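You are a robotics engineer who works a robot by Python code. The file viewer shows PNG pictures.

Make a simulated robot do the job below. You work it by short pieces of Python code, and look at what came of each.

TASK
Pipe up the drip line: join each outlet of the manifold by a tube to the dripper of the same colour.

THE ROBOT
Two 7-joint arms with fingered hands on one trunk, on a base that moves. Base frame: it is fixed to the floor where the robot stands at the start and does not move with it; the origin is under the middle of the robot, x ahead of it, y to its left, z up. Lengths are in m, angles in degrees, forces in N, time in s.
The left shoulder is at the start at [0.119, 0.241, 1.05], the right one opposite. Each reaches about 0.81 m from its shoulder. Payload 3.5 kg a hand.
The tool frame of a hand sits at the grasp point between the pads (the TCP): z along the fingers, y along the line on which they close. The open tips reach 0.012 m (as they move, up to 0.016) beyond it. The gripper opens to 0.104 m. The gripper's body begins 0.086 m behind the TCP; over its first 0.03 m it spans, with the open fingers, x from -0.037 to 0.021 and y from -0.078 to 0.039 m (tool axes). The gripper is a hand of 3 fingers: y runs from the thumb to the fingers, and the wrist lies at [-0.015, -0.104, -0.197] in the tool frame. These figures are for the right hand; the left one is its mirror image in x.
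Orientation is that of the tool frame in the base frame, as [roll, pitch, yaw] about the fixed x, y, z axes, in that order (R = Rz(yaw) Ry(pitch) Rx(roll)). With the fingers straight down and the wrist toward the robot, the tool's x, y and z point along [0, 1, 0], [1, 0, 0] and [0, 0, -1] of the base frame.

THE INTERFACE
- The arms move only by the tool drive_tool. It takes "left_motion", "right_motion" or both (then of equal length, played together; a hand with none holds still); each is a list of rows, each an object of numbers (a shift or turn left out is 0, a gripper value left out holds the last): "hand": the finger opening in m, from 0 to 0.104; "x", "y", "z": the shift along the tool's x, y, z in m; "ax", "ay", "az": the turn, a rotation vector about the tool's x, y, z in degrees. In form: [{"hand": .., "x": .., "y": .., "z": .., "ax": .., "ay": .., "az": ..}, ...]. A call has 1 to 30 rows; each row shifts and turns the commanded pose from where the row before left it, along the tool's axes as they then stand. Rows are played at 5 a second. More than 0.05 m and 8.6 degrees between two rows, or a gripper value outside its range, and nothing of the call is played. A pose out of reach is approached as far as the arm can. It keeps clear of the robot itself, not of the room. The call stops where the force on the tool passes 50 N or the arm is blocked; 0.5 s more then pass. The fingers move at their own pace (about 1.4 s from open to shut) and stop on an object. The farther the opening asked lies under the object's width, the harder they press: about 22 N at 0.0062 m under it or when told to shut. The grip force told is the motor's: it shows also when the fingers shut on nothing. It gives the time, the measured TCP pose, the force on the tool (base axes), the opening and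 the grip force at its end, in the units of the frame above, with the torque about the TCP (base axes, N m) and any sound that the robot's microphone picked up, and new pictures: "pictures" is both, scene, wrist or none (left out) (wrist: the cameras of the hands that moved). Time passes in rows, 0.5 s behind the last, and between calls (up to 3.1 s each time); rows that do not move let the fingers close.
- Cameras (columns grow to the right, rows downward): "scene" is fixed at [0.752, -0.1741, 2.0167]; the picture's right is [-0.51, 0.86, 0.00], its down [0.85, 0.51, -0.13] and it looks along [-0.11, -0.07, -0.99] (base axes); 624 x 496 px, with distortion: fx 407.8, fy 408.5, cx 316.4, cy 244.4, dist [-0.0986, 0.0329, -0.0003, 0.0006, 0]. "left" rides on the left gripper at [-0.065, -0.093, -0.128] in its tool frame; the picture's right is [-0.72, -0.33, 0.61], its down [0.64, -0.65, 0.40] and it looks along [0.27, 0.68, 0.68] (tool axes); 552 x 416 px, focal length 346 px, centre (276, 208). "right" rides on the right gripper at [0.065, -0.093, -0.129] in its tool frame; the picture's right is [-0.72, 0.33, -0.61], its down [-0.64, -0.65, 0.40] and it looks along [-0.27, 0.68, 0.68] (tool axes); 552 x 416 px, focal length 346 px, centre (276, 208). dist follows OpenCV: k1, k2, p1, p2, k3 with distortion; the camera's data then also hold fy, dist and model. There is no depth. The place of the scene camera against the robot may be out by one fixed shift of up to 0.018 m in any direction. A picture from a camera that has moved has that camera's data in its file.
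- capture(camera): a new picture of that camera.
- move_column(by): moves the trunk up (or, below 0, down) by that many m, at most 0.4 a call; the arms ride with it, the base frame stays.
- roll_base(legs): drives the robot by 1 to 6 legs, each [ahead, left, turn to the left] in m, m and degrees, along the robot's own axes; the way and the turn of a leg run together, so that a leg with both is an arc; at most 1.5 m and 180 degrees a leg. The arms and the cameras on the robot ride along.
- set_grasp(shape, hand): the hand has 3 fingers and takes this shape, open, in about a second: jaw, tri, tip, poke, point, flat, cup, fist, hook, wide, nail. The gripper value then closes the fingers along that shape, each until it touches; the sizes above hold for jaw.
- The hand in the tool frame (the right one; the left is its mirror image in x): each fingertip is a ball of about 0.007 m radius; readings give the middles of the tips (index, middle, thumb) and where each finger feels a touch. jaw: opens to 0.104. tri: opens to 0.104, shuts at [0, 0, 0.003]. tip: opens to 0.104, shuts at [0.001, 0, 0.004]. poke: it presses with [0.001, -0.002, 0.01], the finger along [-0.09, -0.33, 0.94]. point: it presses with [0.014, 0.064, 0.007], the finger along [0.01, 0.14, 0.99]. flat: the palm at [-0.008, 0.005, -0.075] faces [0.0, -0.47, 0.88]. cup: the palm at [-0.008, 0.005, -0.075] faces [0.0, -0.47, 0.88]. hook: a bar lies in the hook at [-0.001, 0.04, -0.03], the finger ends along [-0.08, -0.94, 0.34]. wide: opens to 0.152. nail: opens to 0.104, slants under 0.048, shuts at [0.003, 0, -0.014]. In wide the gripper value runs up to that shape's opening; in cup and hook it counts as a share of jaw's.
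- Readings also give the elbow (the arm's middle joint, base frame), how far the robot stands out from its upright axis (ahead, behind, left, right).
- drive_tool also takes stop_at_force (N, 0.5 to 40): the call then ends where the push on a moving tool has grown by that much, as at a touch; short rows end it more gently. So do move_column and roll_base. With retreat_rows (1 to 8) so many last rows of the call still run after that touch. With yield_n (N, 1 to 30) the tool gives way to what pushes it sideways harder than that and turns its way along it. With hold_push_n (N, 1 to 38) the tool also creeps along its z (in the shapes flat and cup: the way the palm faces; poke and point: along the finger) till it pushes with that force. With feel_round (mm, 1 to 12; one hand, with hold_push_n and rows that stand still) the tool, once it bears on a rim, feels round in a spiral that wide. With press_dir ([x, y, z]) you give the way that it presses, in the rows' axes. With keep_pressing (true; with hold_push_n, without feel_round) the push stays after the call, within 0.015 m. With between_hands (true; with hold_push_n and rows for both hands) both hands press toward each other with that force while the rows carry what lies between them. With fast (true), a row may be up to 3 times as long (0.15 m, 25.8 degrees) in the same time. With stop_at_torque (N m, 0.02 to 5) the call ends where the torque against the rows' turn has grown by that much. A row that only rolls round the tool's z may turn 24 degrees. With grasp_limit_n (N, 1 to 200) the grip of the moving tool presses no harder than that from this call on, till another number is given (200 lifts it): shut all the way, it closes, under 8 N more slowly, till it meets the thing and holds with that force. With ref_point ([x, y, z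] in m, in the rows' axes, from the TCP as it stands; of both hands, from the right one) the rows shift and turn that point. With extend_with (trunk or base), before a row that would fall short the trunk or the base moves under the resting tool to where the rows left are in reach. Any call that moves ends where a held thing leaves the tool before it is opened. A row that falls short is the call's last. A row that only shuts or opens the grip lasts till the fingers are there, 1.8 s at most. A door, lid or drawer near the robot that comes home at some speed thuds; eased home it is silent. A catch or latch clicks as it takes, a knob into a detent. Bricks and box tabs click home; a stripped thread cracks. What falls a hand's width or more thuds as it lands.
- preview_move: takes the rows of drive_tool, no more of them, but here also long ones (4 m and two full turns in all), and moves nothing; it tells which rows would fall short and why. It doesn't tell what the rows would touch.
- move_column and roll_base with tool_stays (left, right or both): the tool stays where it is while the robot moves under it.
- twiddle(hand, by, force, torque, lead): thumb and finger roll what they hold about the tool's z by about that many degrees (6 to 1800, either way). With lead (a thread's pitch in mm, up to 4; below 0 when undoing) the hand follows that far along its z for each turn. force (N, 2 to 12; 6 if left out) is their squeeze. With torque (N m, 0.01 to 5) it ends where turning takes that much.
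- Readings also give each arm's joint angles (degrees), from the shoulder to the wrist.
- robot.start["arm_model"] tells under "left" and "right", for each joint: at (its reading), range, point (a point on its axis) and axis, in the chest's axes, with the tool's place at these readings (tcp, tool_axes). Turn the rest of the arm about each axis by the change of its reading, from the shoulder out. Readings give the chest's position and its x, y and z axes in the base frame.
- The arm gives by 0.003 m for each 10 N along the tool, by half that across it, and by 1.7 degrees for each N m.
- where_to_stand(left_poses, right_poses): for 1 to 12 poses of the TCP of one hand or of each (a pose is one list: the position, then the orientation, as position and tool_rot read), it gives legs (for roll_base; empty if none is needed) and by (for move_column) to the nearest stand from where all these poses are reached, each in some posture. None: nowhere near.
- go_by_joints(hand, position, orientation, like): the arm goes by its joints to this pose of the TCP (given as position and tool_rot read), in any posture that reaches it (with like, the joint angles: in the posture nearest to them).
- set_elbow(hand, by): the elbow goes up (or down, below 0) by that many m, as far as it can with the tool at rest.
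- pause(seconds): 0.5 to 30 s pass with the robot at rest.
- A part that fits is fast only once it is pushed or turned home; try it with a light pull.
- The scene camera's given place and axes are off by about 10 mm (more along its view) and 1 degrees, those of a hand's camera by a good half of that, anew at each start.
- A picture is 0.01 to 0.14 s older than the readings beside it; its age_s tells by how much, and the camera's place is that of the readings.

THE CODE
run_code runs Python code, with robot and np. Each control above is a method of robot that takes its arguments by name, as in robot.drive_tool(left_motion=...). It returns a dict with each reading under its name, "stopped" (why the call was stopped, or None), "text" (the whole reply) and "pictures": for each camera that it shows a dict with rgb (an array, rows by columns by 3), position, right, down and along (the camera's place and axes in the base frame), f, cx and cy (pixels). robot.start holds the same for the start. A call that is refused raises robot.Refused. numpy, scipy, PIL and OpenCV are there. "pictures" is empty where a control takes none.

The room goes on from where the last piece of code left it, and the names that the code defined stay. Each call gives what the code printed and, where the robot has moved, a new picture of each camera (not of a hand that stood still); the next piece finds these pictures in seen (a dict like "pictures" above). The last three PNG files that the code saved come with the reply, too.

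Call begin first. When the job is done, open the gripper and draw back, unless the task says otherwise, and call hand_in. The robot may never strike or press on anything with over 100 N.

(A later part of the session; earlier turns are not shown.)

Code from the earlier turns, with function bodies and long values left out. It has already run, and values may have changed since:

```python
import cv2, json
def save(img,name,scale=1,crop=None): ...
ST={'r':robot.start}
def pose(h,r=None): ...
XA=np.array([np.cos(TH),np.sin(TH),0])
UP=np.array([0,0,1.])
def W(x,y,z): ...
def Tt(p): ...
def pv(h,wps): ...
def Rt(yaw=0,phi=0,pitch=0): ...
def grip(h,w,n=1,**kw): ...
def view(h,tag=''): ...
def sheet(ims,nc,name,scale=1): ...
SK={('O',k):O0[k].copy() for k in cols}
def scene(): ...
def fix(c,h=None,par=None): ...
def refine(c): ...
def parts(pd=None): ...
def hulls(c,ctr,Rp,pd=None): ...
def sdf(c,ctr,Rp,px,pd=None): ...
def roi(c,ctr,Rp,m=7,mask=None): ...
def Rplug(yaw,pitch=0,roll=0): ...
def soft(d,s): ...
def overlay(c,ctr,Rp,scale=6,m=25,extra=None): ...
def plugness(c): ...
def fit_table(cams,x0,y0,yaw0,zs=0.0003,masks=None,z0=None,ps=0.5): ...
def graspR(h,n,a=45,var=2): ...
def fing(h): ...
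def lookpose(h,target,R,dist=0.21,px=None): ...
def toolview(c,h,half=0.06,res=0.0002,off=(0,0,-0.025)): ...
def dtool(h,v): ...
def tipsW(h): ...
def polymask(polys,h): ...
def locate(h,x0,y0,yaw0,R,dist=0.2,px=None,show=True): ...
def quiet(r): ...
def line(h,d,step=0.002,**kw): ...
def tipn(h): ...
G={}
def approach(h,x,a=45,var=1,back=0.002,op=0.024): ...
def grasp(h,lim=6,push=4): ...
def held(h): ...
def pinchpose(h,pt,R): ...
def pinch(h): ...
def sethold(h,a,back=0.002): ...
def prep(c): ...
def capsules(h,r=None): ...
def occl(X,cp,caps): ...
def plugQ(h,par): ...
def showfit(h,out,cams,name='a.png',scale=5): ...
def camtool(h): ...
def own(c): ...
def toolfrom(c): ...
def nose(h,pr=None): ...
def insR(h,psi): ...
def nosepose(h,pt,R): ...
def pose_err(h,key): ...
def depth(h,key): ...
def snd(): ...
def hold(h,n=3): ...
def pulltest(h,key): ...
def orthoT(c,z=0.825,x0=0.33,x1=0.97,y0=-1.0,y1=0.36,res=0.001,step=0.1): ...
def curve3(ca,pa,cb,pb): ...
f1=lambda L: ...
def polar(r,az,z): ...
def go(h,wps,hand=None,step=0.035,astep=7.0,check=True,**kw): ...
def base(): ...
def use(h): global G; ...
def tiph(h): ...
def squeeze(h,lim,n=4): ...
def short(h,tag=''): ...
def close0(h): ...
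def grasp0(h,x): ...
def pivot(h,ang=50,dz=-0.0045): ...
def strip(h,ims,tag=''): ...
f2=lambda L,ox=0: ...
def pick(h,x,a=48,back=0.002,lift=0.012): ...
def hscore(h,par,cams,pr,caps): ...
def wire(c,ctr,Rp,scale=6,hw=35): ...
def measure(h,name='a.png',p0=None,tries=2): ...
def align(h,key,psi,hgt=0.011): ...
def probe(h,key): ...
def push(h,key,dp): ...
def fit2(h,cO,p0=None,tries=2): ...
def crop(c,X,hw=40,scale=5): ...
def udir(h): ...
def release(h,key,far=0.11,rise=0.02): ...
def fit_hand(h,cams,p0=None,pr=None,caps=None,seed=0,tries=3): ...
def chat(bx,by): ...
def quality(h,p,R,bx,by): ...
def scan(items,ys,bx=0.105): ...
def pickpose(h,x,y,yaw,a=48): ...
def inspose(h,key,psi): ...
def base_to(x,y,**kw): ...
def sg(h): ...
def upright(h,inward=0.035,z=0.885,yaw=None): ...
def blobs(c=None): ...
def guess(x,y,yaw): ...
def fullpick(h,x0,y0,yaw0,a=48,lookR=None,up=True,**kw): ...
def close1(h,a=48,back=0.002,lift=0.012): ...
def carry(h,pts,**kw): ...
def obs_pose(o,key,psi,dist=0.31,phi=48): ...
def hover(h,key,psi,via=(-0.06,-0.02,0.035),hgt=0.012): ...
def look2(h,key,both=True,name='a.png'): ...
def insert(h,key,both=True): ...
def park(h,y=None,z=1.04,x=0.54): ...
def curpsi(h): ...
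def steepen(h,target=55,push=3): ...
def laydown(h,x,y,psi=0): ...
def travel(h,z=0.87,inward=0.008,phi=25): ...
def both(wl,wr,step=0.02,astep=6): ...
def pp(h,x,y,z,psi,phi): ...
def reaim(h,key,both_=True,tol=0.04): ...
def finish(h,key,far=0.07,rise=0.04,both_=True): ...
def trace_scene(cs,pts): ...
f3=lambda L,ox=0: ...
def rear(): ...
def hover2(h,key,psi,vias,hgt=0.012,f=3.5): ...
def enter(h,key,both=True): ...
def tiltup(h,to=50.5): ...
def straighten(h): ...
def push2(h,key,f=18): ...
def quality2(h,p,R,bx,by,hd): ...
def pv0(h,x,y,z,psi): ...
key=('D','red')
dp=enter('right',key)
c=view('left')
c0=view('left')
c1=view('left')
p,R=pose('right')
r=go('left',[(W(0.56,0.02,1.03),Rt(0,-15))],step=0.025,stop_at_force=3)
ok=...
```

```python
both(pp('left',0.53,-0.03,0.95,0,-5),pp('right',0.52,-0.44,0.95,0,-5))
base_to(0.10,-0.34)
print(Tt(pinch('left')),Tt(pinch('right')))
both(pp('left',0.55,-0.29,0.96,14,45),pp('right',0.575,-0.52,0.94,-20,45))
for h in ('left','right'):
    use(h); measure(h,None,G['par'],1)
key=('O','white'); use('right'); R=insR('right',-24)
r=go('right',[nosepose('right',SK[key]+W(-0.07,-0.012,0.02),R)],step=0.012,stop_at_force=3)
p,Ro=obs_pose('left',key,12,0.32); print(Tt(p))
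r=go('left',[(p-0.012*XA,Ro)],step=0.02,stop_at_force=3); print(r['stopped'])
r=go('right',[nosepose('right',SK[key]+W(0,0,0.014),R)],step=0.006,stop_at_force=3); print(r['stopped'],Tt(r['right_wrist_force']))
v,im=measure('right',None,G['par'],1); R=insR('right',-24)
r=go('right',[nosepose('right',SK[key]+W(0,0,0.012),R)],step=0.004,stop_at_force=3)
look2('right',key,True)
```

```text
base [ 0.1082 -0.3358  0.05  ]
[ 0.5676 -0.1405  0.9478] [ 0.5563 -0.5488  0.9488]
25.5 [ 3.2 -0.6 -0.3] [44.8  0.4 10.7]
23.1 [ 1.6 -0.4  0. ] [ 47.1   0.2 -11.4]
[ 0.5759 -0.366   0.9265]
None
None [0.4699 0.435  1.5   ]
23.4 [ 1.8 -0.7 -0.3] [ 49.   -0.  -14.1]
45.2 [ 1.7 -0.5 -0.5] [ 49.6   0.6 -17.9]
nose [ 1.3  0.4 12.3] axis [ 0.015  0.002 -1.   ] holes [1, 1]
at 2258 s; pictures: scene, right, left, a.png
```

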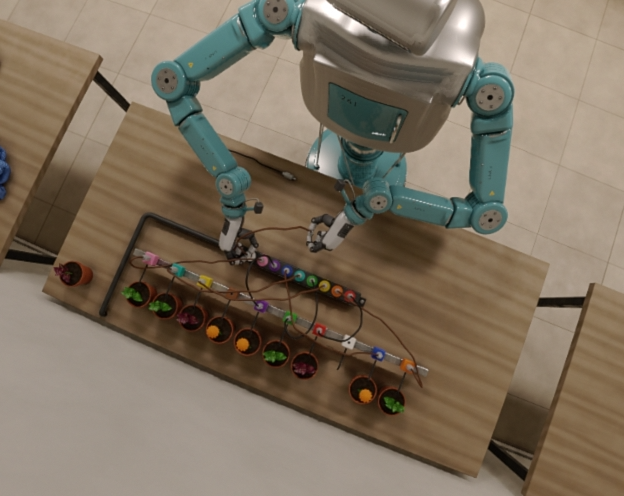

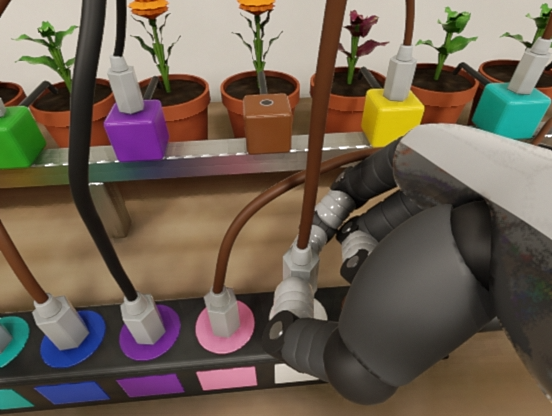

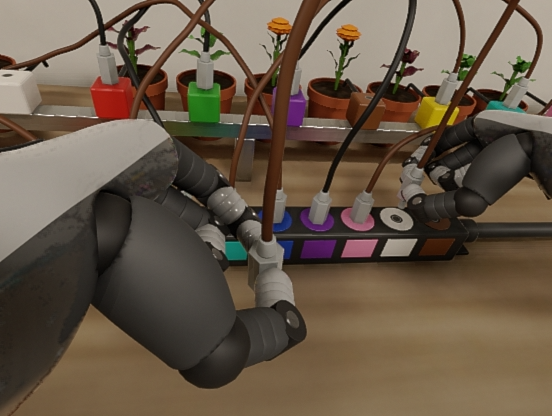

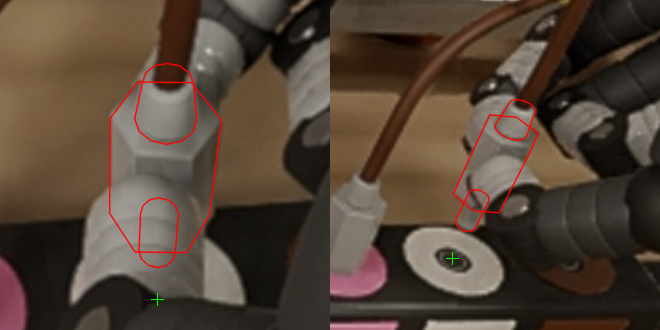

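```python
ok=finish('right',key,0.04,0.0)
if ok:
    p,R=pose('right'); r=go('right',[(p+W(-0.07,-0.03,0.015),None),(W(0.55,-0.62,1.0),None)],step=0.01,stop_at_force=2.5); print(r['stopped'])
```

```text
47.1 [ 1.1 -0.8 -0.3] [ 49.4   1.2 -17.8]
nose [-0.5  0.   4.4] axis [ 0.025 -0.006 -1.   ] holes [1, None]
probe True [ 1.3  0.6 -4.4] []
push True [  0.2  -0.1 -11.8] [ 0.5 -0.8  1.9] [('heard', 'snap')]
 r gap 22.9 touch [[0.1, 6.5, -8.4], None, [1.0, -7.7, -9.8]] g 21.7 Fz 1.9 h [54.4, 55.3]
snap True
pull: F 0.0 -> -2.8 depth -12.3 -> -10.1 []
released True
None
at 2285 s; pictures: scene, right, a.png
```

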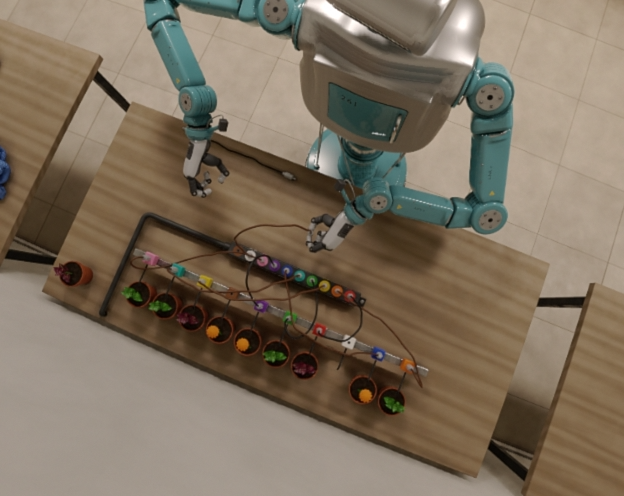

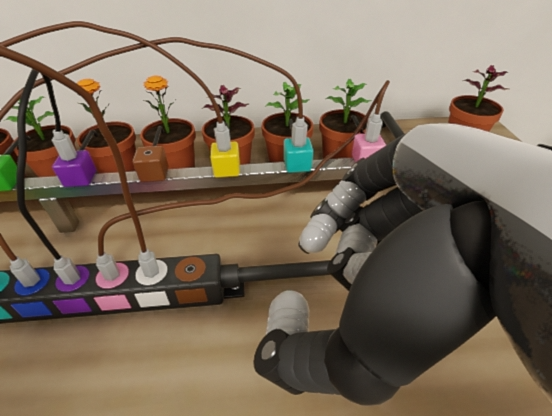

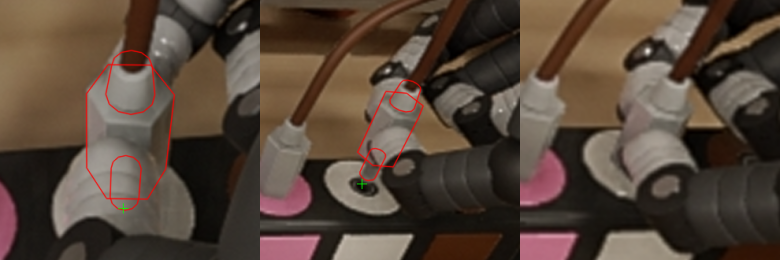

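```python
carry('left',[((0.56,-0.30,1.02),14),((0.60,-0.20,1.07),14),((0.67,-0.135,1.07),16),((0.74,-0.115,1.03),18)],stop_at_force=2.5,step=0.012)
r=hold('left'); print(Tt(r['left_wrist_force']))
v,im=measure('left',None,G['par'],1)
key=('D','white')
p,R=lookpose('right',SK[key]+0.012*UP,Rt(-14,48),0.39,(142,140)); print(Tt(p))
r=go('right',[(W(0.53,-0.42,1.0),R),(p,R)],step=0.02,stop_at_force=3); print(r['stopped'])
```

```text
[ 0.168  -0.2275 -0.3   ]
29.4 [ 2.1 -0.9 -1.2] [33.   2.   1.2]
[ 0.5899 -0.3179  0.9669]
off target 0.0036 m 0.4 deg
None
at 2316 s; pictures: scene, right, left
```

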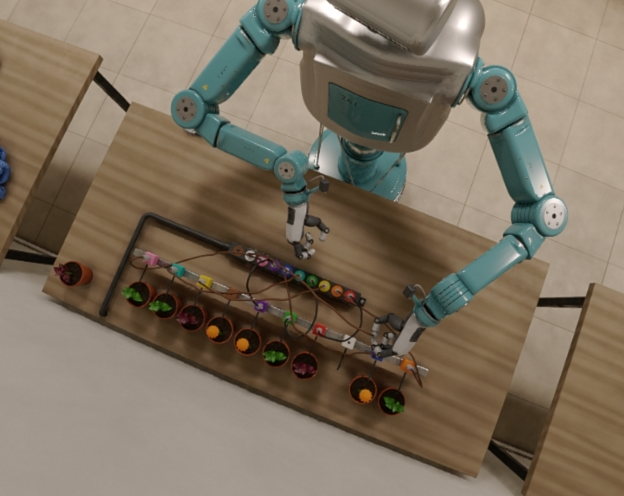

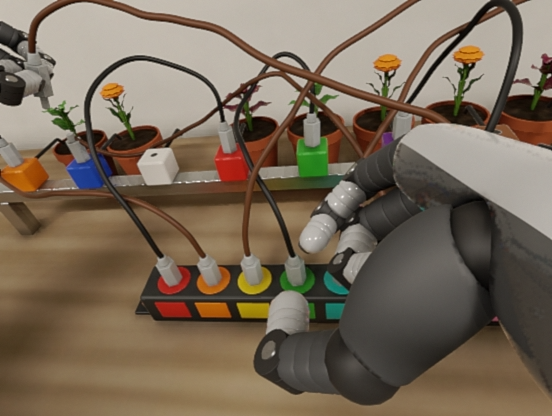

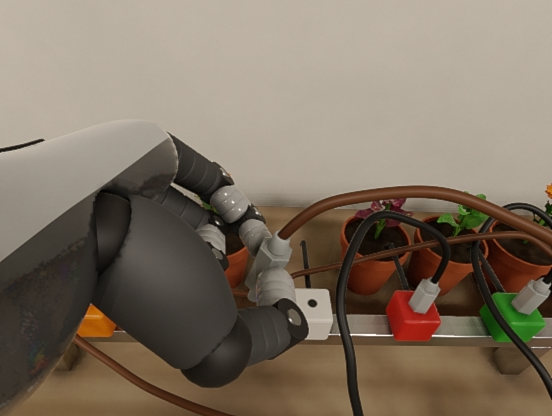

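```python
hover2('left',key,18,[(-0.02,0.03,0.05),(-0.005,0.02,0.028)])
look2('left',key,True)
c=view('right'); save(crop(fix(c),SK[key]+W(0,0.02,0.02),70,4),'b.png')
```

```text
25.4 [ 1.6 -0.8 -1.9] [22.4  1.   7.1]
[-0.2  0.1  0.5] [0.   0.01 0.02]
61.2 [ 1.7 -0.6 -2.5] [22.9  1.6  6.8]
nose [ 1.  -0.1 11.5] axis [ 0.014 -0.004 -1.   ] holes [None, 1]
at 2322 s; pictures: scene, left, a.png, b.png
```

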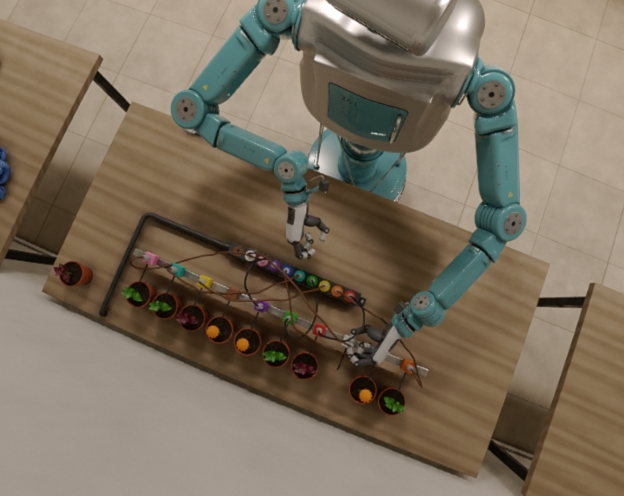

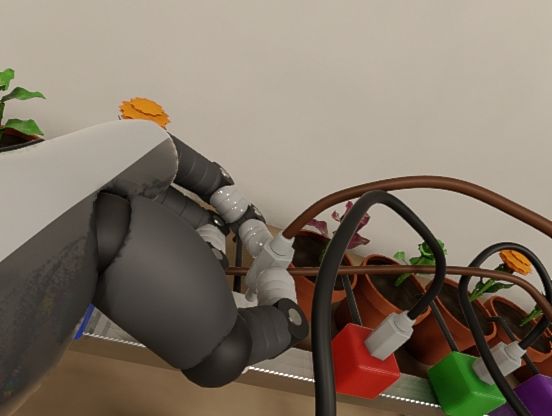

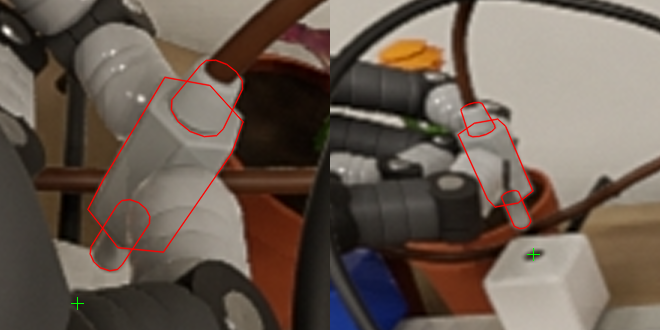

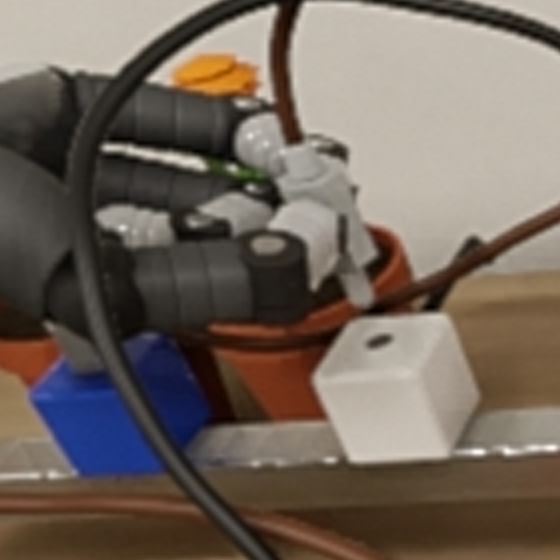

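```python
use('left'); p,R=pose('left')
r=go('left',[(p+0.025*UP,None),(p+0.04*UP-0.03*XA,None)],step=0.008,stop_at_force=3); print(r['stopped'])
v,im=measure('left',None,G['par'],1)
for psi in (50,60,70):
    p,R=nosepose('left',SK[key]-0.012*UP,insR('left',psi))
    print(psi,[quality2('left',p,R,0.1,by,0) for by in (-0.3,-0.4,-0.5,-0.6,-0.7,-0.8)])
```

```text
None
32.9 [ 2.5 -0.7 -2.5] [21.7  0.9  8.2]
50 [26, 35, 47, 33, -13, -95]
60 [21, 28, 37, 41, 16, -70]
70 [18, 23, 29, 39, 27, -28]
at 2325 s; pictures: scene, left
```

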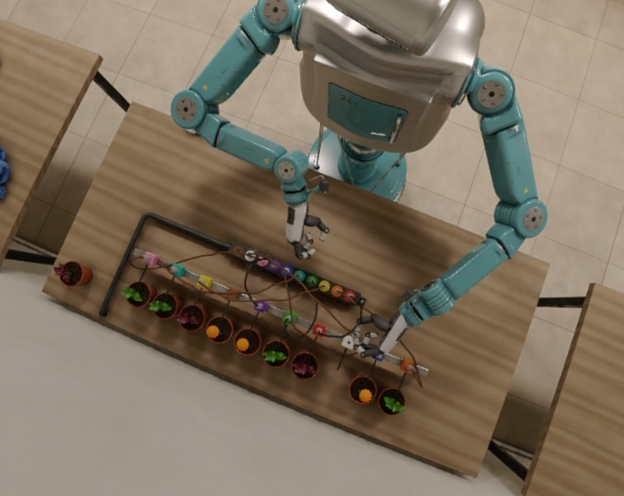

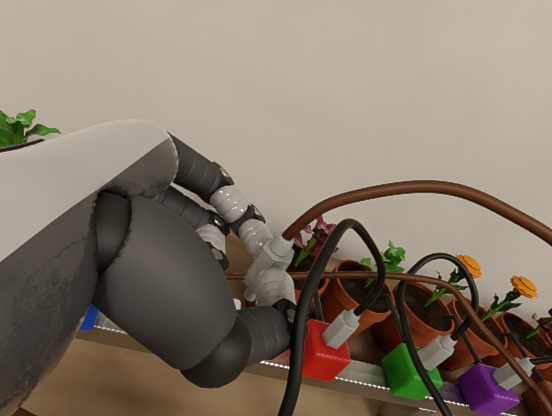

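```python
r=go('right',[(W(0.52,-0.45,1.0),None),(W(0.50,-0.58,1.04),Rt(0,25))],step=0.02,stop_at_force=3)
use('left')
r=go('left',[pp('left',0.74,-0.115,1.01,18,50),pp('left',0.64,-0.10,1.0,15,25),pp('left',0.56,-0.09,0.92,15,-15)],step=0.012,astep=5,stop_at_force=3); print(r['stopped'])
v,im=measure('left',None,G['par'],1)
base_to(0.08,-0.30,tool_stays='left')
laydown('left',0.555,-0.078,15)
save(orthoT(scene()),'a.png')
```

```text
Traceback (most recent call last):
  File "code202", line 1, in <module>
    r=go('right',[(W(0.52,-0.45,1.0),None),(W(0.50,-0.58,1.04),Rt(0,25))],step=0.02,stop_at_force=3)
  File "code50", line 6, in go
    if not t.startswith('every'): raise RuntimeError('preview: '+t[:400])
                                  ^^^^^^^^^^^^^^^^^^^^^^^^^^^^^^^^^^^^^^^
RuntimeError: preview: right hand would fall short: row 3, 4, 5 (row 3: joint 4 at its end (1 is at the shoulder); short by 0.005 m and 0.0 degrees; another posture of the arm reaches the last pose; with extend_with the robot looks for a place from which the rows are in reach)
right fingertips at the last pose, as now bent (base frame): [[0.602, -0.498, 1.054], [0.581, -0.526, 1.08], [0.56, -0.504, 1.054]]
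at 2325 s; pictures: scene
```

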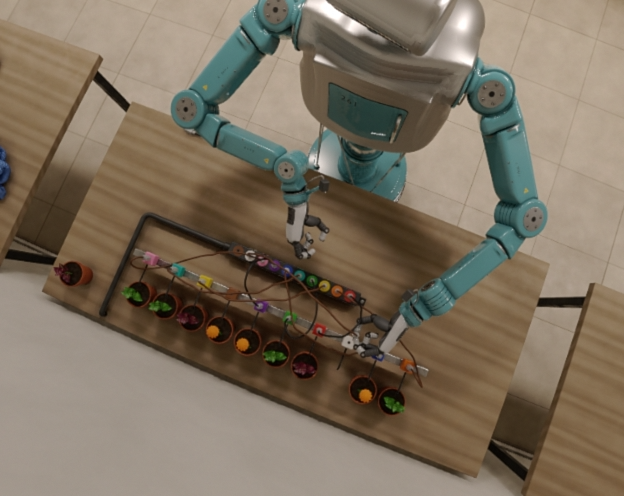

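```python
r=go('right',[(W(0.55,-0.45,1.0),None),(W(0.55,-0.62,1.04),Rt(0,25))],step=0.02,stop_at_force=3)
use('left')
r=go('left',[pp('left',0.74,-0.115,1.01,18,50),pp('left',0.64,-0.10,1.0,15,25),pp('left',0.56,-0.09,0.92,15,-15)],step=0.012,astep=5,stop_at_force=3); print(r['stopped'])
v,im=measure('left',None,G['par'],1)
base_to(0.08,-0.30,tool_stays='left')
laydown('left',0.555,-0.078,15)
save(orthoT(scene()),'a.png')
```

```text
None
27.0 [ 2.1 -0.4 -2.6] [15.   0.6  4.8]
base [ 0.0747 -0.3042  0.15  ]
off target 0.0033 m 0.3 deg
laid l gap 23.2 touch [[-0.5, 5.5, -10.4], None, [-0.9, -8.3, -11.0]] g 11.8 Fz 0.3 h [10.7, 12.1]
at 2359 s; pictures: scene, right, left, a.png
```

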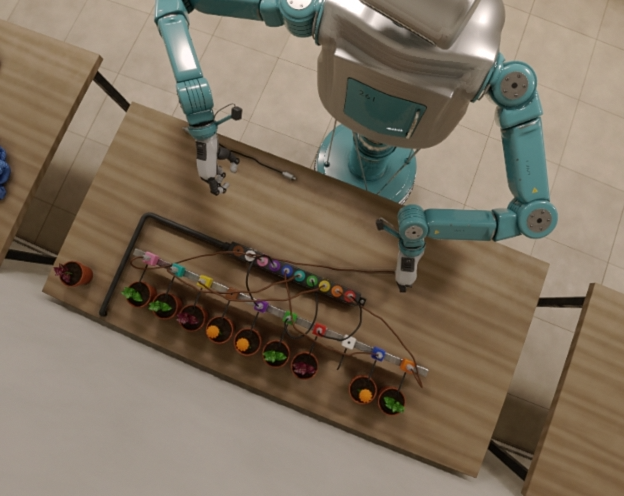

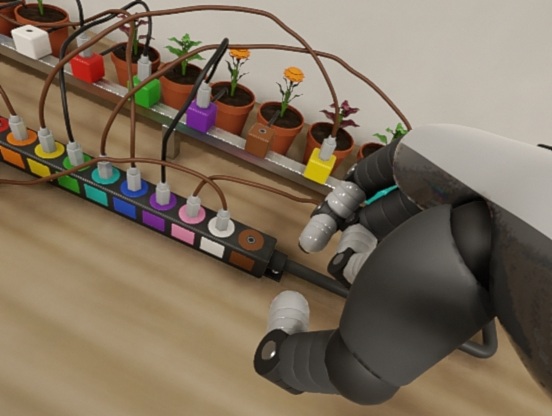

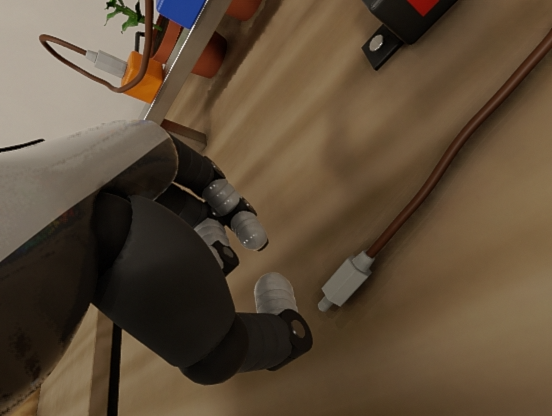

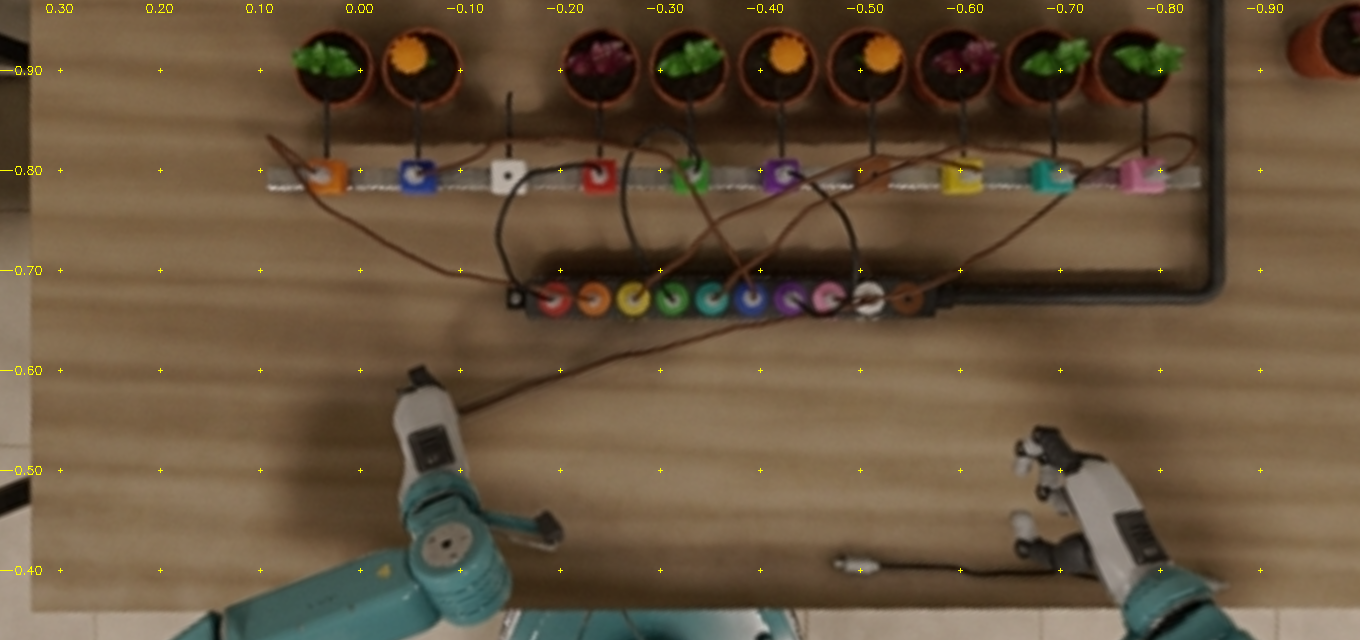

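```python
ok=fullpick('left',0.555,-0.075,107,up=False,a=52) and travel('left',phi=35)
if ok:
    base_to(0.10,-0.50,tool_stays='left')
    p,R=lookpose('right',SK[key]+0.012*UP,Rt(-8,48),0.43,(142,135)); print(Tt(p), pv('right',[(p,R)])['text'][:60])
    use('left'); v,im=measure('left',None,G['par'],1)
```

```text
plug [  0.5507  -0.0797   0.8267 106.6993   0.0941   0.7112] err 0.0268
left picked False
at 2361 s; pictures: scene, left, l.png
```

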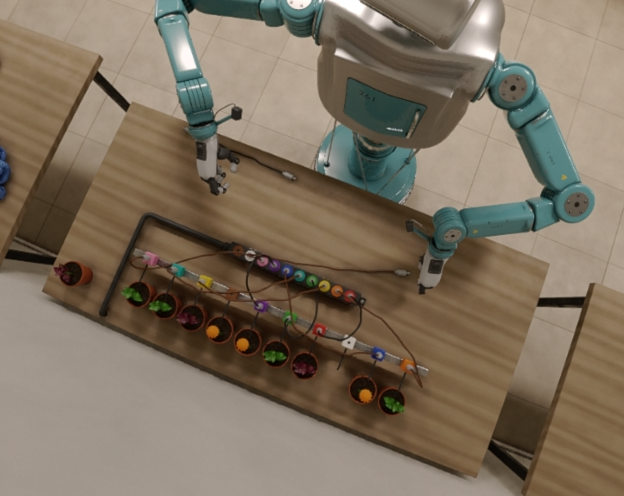

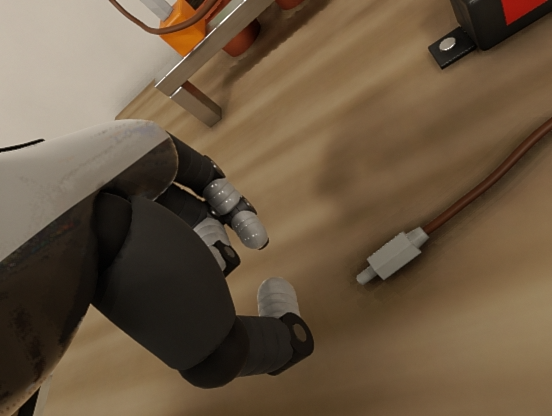

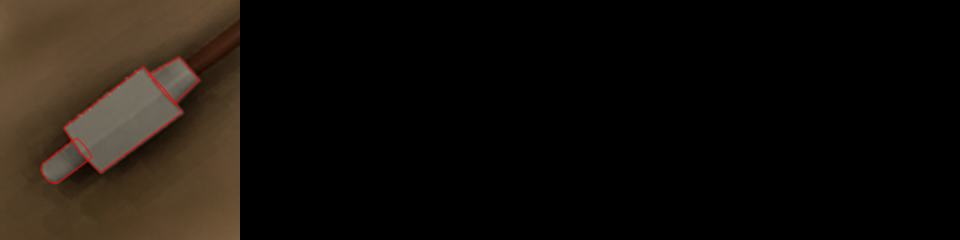

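```python
ok=pick('left',np.array([0.5507,-0.0797,0.8267,106.6993,0.0941,0.7112]),a=52) and travel('left',phi=38)
sheet([cv2.resize(i,(240,240)) for i in G['ims']],2,'a.png')
if ok:
    base_to(0.10,-0.50,tool_stays='left')
    p,R=lookpose('right',SK[key]+0.012*UP,Rt(-8,48),0.43,(142,135)); print(Tt(p), pv('right',[(p,R)])['text'][:60])
    use('left'); v,im=measure('left',None,G['par'],1)
```

```text
elbow z 1.1222
down l gap 37.9 touch [None, None, [-7.2, -14.4, -8.1]] g 0.1 Fz 1.4 h [9.4, 10.4]
shut l gap 27.2 touch [[-2.5, 6.3, -8.9], None, [-2.1, -9.2, -10.1]] g 8.7 Fz 5.8 h [8.4, 10.6]
firm l gap 24.6 touch [[-1.3, 5.6, -10.0], None, [-2.8, -8.9, -10.0]] g 8.9 Fz -0.1 h [17.2, 18.9]
23.3 [ 0.9 -0.4 -3.4] [51.  -0.5 10.9]
travel l gap 24.6 touch [[-0.8, 6.2, -10.1], None, [-2.9, -8.2, -10.4]] g 10.1 Fz 0.5 h [50.8, 52.9]
base [ 0.1055 -0.5017  0.25  ]
[ 0.5762 -0.3597  0.979 ] every row is in reach
right fingertips at the last pose, as 
24.3 [ 0.5 -0.5 -3.5] [50.3 -1.2 13.6]
at 2381 s; pictures: scene, right, left, a.png
```

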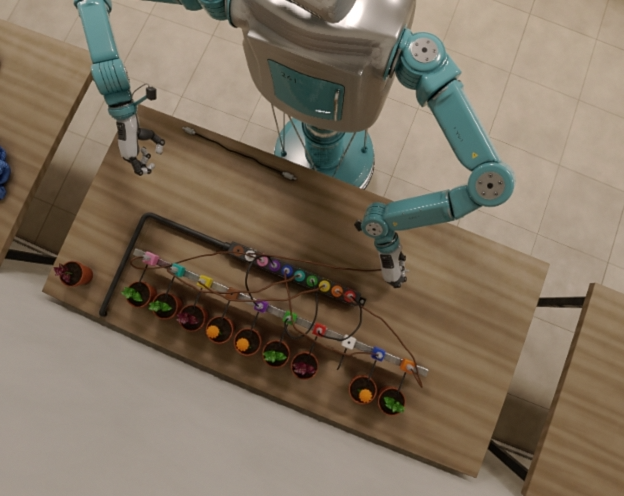

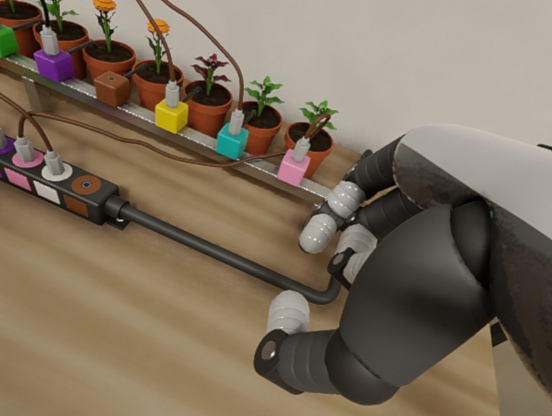

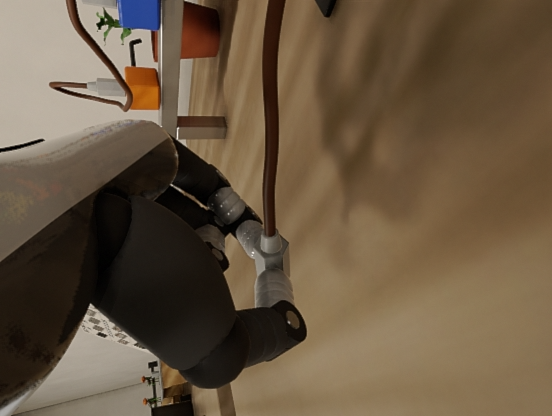

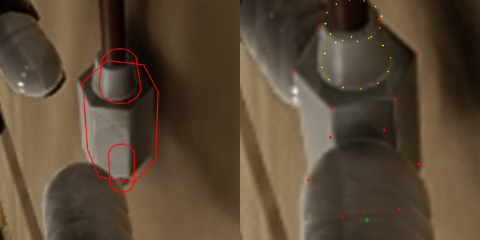

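```python
po,Ro=lookpose('right',SK[key]+0.012*UP,Rt(-12,48),0.41,(142,138)); print(Tt(po))
r=go('right',[(W(0.55,-0.60,1.0),Ro),(W(0.53,-0.42,0.98),Ro)],step=0.03)
use('left')
r=go('left',[pp('left',0.575,-0.115,0.96,20,-15),pp('left',0.63,-0.145,1.04,32,15),pp('left',0.69,-0.125,1.045,40,40),pp('left',0.745,-0.112,1.02,42,42)],step=0.02,astep=7,stop_at_force=3.5); print(r['stopped'])
v,im=measure('left',None,G['par'],1)
r=go('right',[(po,Ro)],step=0.03)
hover2('left',key,42,[(-0.025,0.035,0.04),(-0.005,0.018,0.026)])
look2('left',key,True)
```

```text
[ 0.5795 -0.3346  0.9735]
off target 0.0033 m 0.2 deg
STOPPED: stopped in row 23 (left hand): the held thing left the tool; the commanded pose is now the measured one
off target 0.0082 m 0.5 deg
stopped in row 23 (left hand): the held thing left the tool; the commanded pose is now the measured one
3.3 [ 0.1 -0.4 -3.3] [46.8 -0.6 19.3]
4.9 [ 1.5 -0.3 -0.7] [38.9  0.  19.3]
[-0.9 -0.1 -0.5] [ 0.04 -0.03  0.01]
16.1 [ 0.7 -0.5 -0.7] [37.5  1.6  7.9]
nose [-0.7  1.3 12.5] axis [ 0.004  0.038 -0.999] holes [None, 1]
at 2407 s; pictures: scene, right, left, a.png
```

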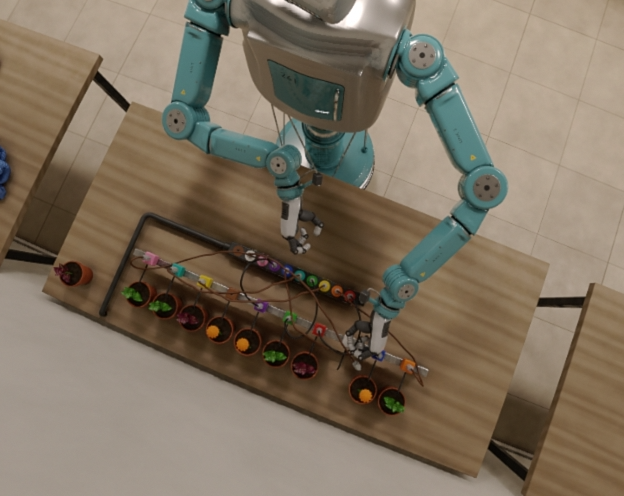

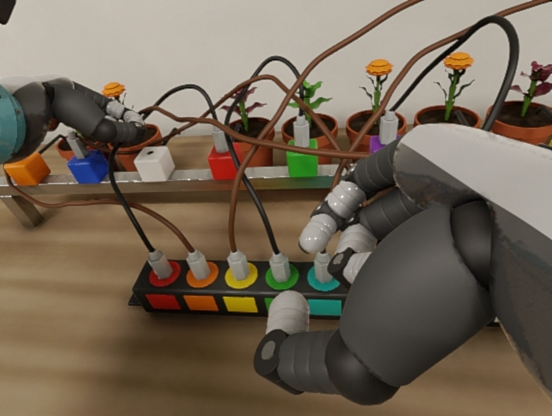

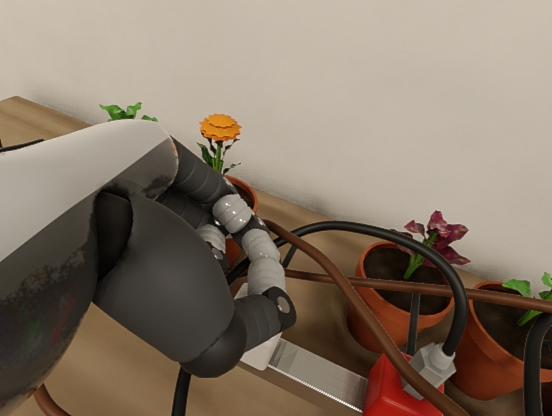

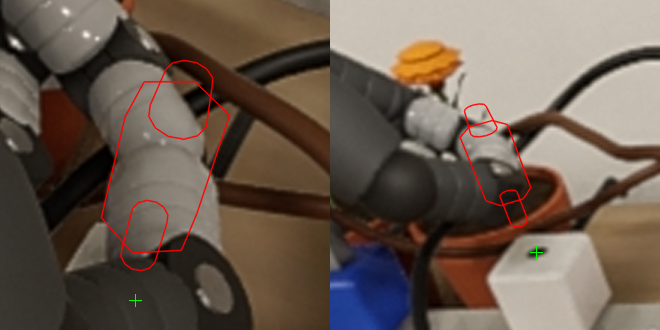

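```python
cr=refine(fix(view('right'))); cl=fix(view('left')); cs=scene()
short('left'); print(Tt(pinch('left')),ST['r']['left_gripper_width'])
a=cv2.resize(cr['rgb'][60:220,40:260],None,fx=4,fy=4,interpolation=cv2.INTER_CUBIC)
b=cv2.resize(cs['rgb'][305:385,300:410],None,fx=8,fy=8,interpolation=cv2.INTER_CUBIC)
sheet([a,b],2,'a.png')
save(cv2.resize(cl['rgb'][150:416,140:500],None,fx=3,fy=3,interpolation=cv2.INTER_CUBIC),'b.png')
```

```text
l gap 9.3 touch None g 22.3 Fz -0.5 h [143.5, 142.0]
[ 0.788  -0.1556  0.9624] 0.0002
at 2407 s; pictures: a.png, b.png
```

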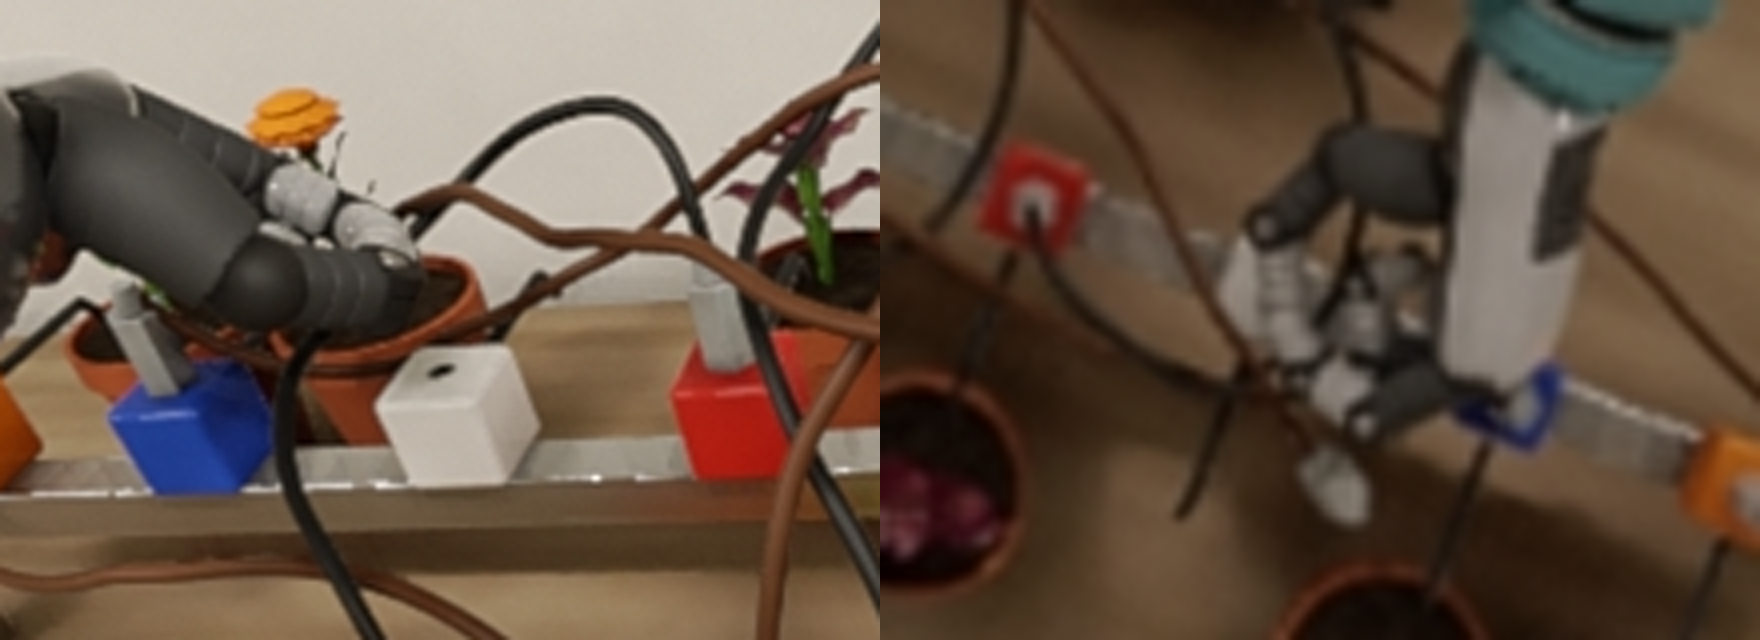

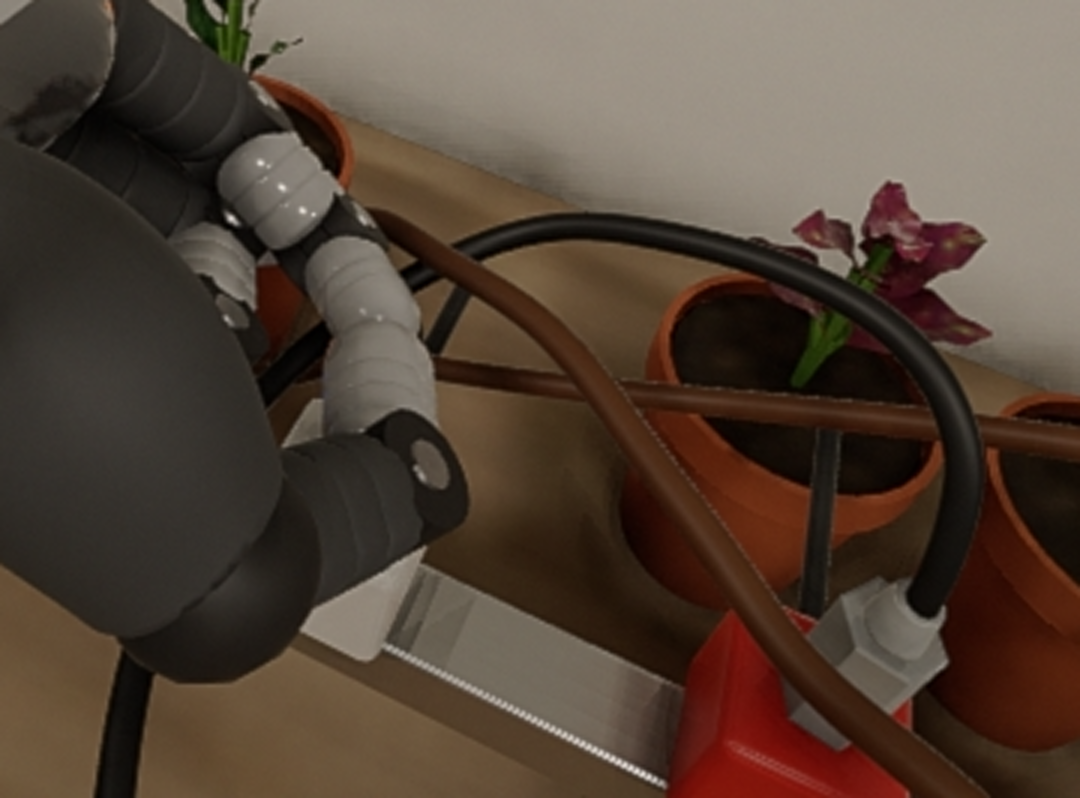

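```python
grip('left',0.024,3,grasp_limit_n=5)
p,R=pose('left'); u=udir('left')
r=go('left',[(p+0.02*u+0.025*UP,None),(p+0.06*u+0.06*UP,None)],step=0.006,stop_at_force=2.5); print(r['stopped'],snd())
cr=refine(fix(view('right'))); cl=fix(view('left')); cs=scene()
a=cv2.resize(cr['rgb'][40:240,40:315],None,fx=3.2,fy=3.2,interpolation=cv2.INTER_CUBIC)
b=cv2.resize(cs['rgb'][305:385,300:410],None,fx=8,fy=8,interpolation=cv2.INTER_CUBIC)
sheet([a,b],2,'a.png')
```

```text
None []
at 2413 s; pictures: scene, left, a.png
```

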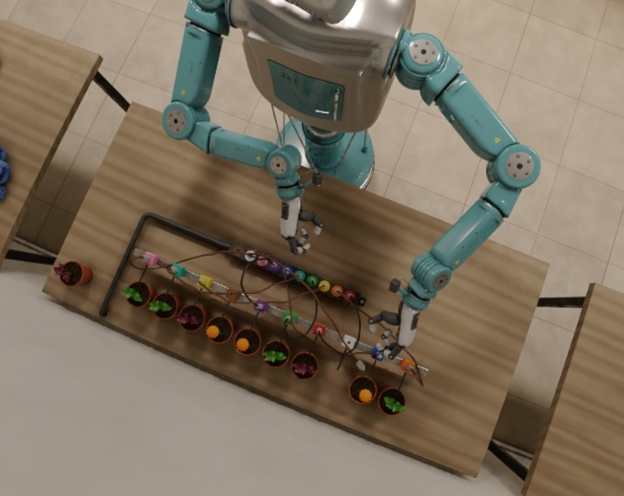

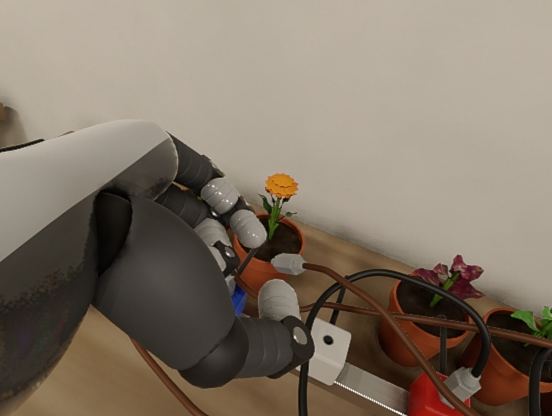

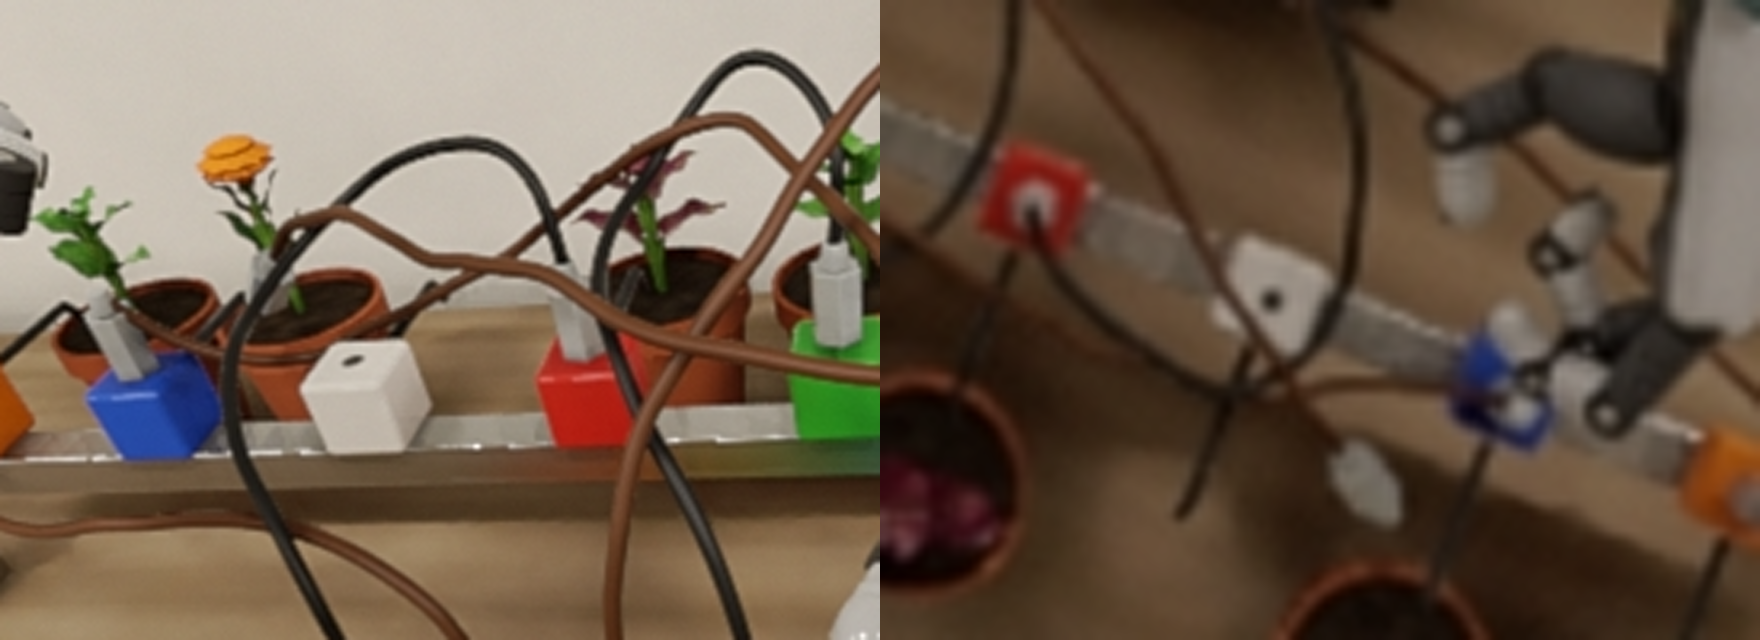

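```python
c_l1=cl; c_r1=cr
p,R=lookpose('right',W(0.72,-0.36,0.95),Rt(-15,48),0.36,(170,140)); print(Tt(p))
r=go('right',[(p,R)],step=0.025)
cr=refine(fix(view('right'))); cs=scene()
save(cv2.resize(cr['rgb'][0:300,0:400],None,fx=3.2,fy=3.2,interpolation=cv2.INTER_CUBIC),'a.png')
save(orthoT(cs,z=0.96,x0=0.6,x1=0.95,y0=-0.65,y1=0.05,res=0.0005),'b.png')
save(cv2.resize(c_l1['rgb'][200:330,230:400],None,fx=5,fy=5,interpolation=cv2.INTER_CUBIC),'c.png')
```

```text
[ 0.5337 -0.4797  0.9742]
at 2415 s; pictures: scene, right, a.png, b.png, c.png
```

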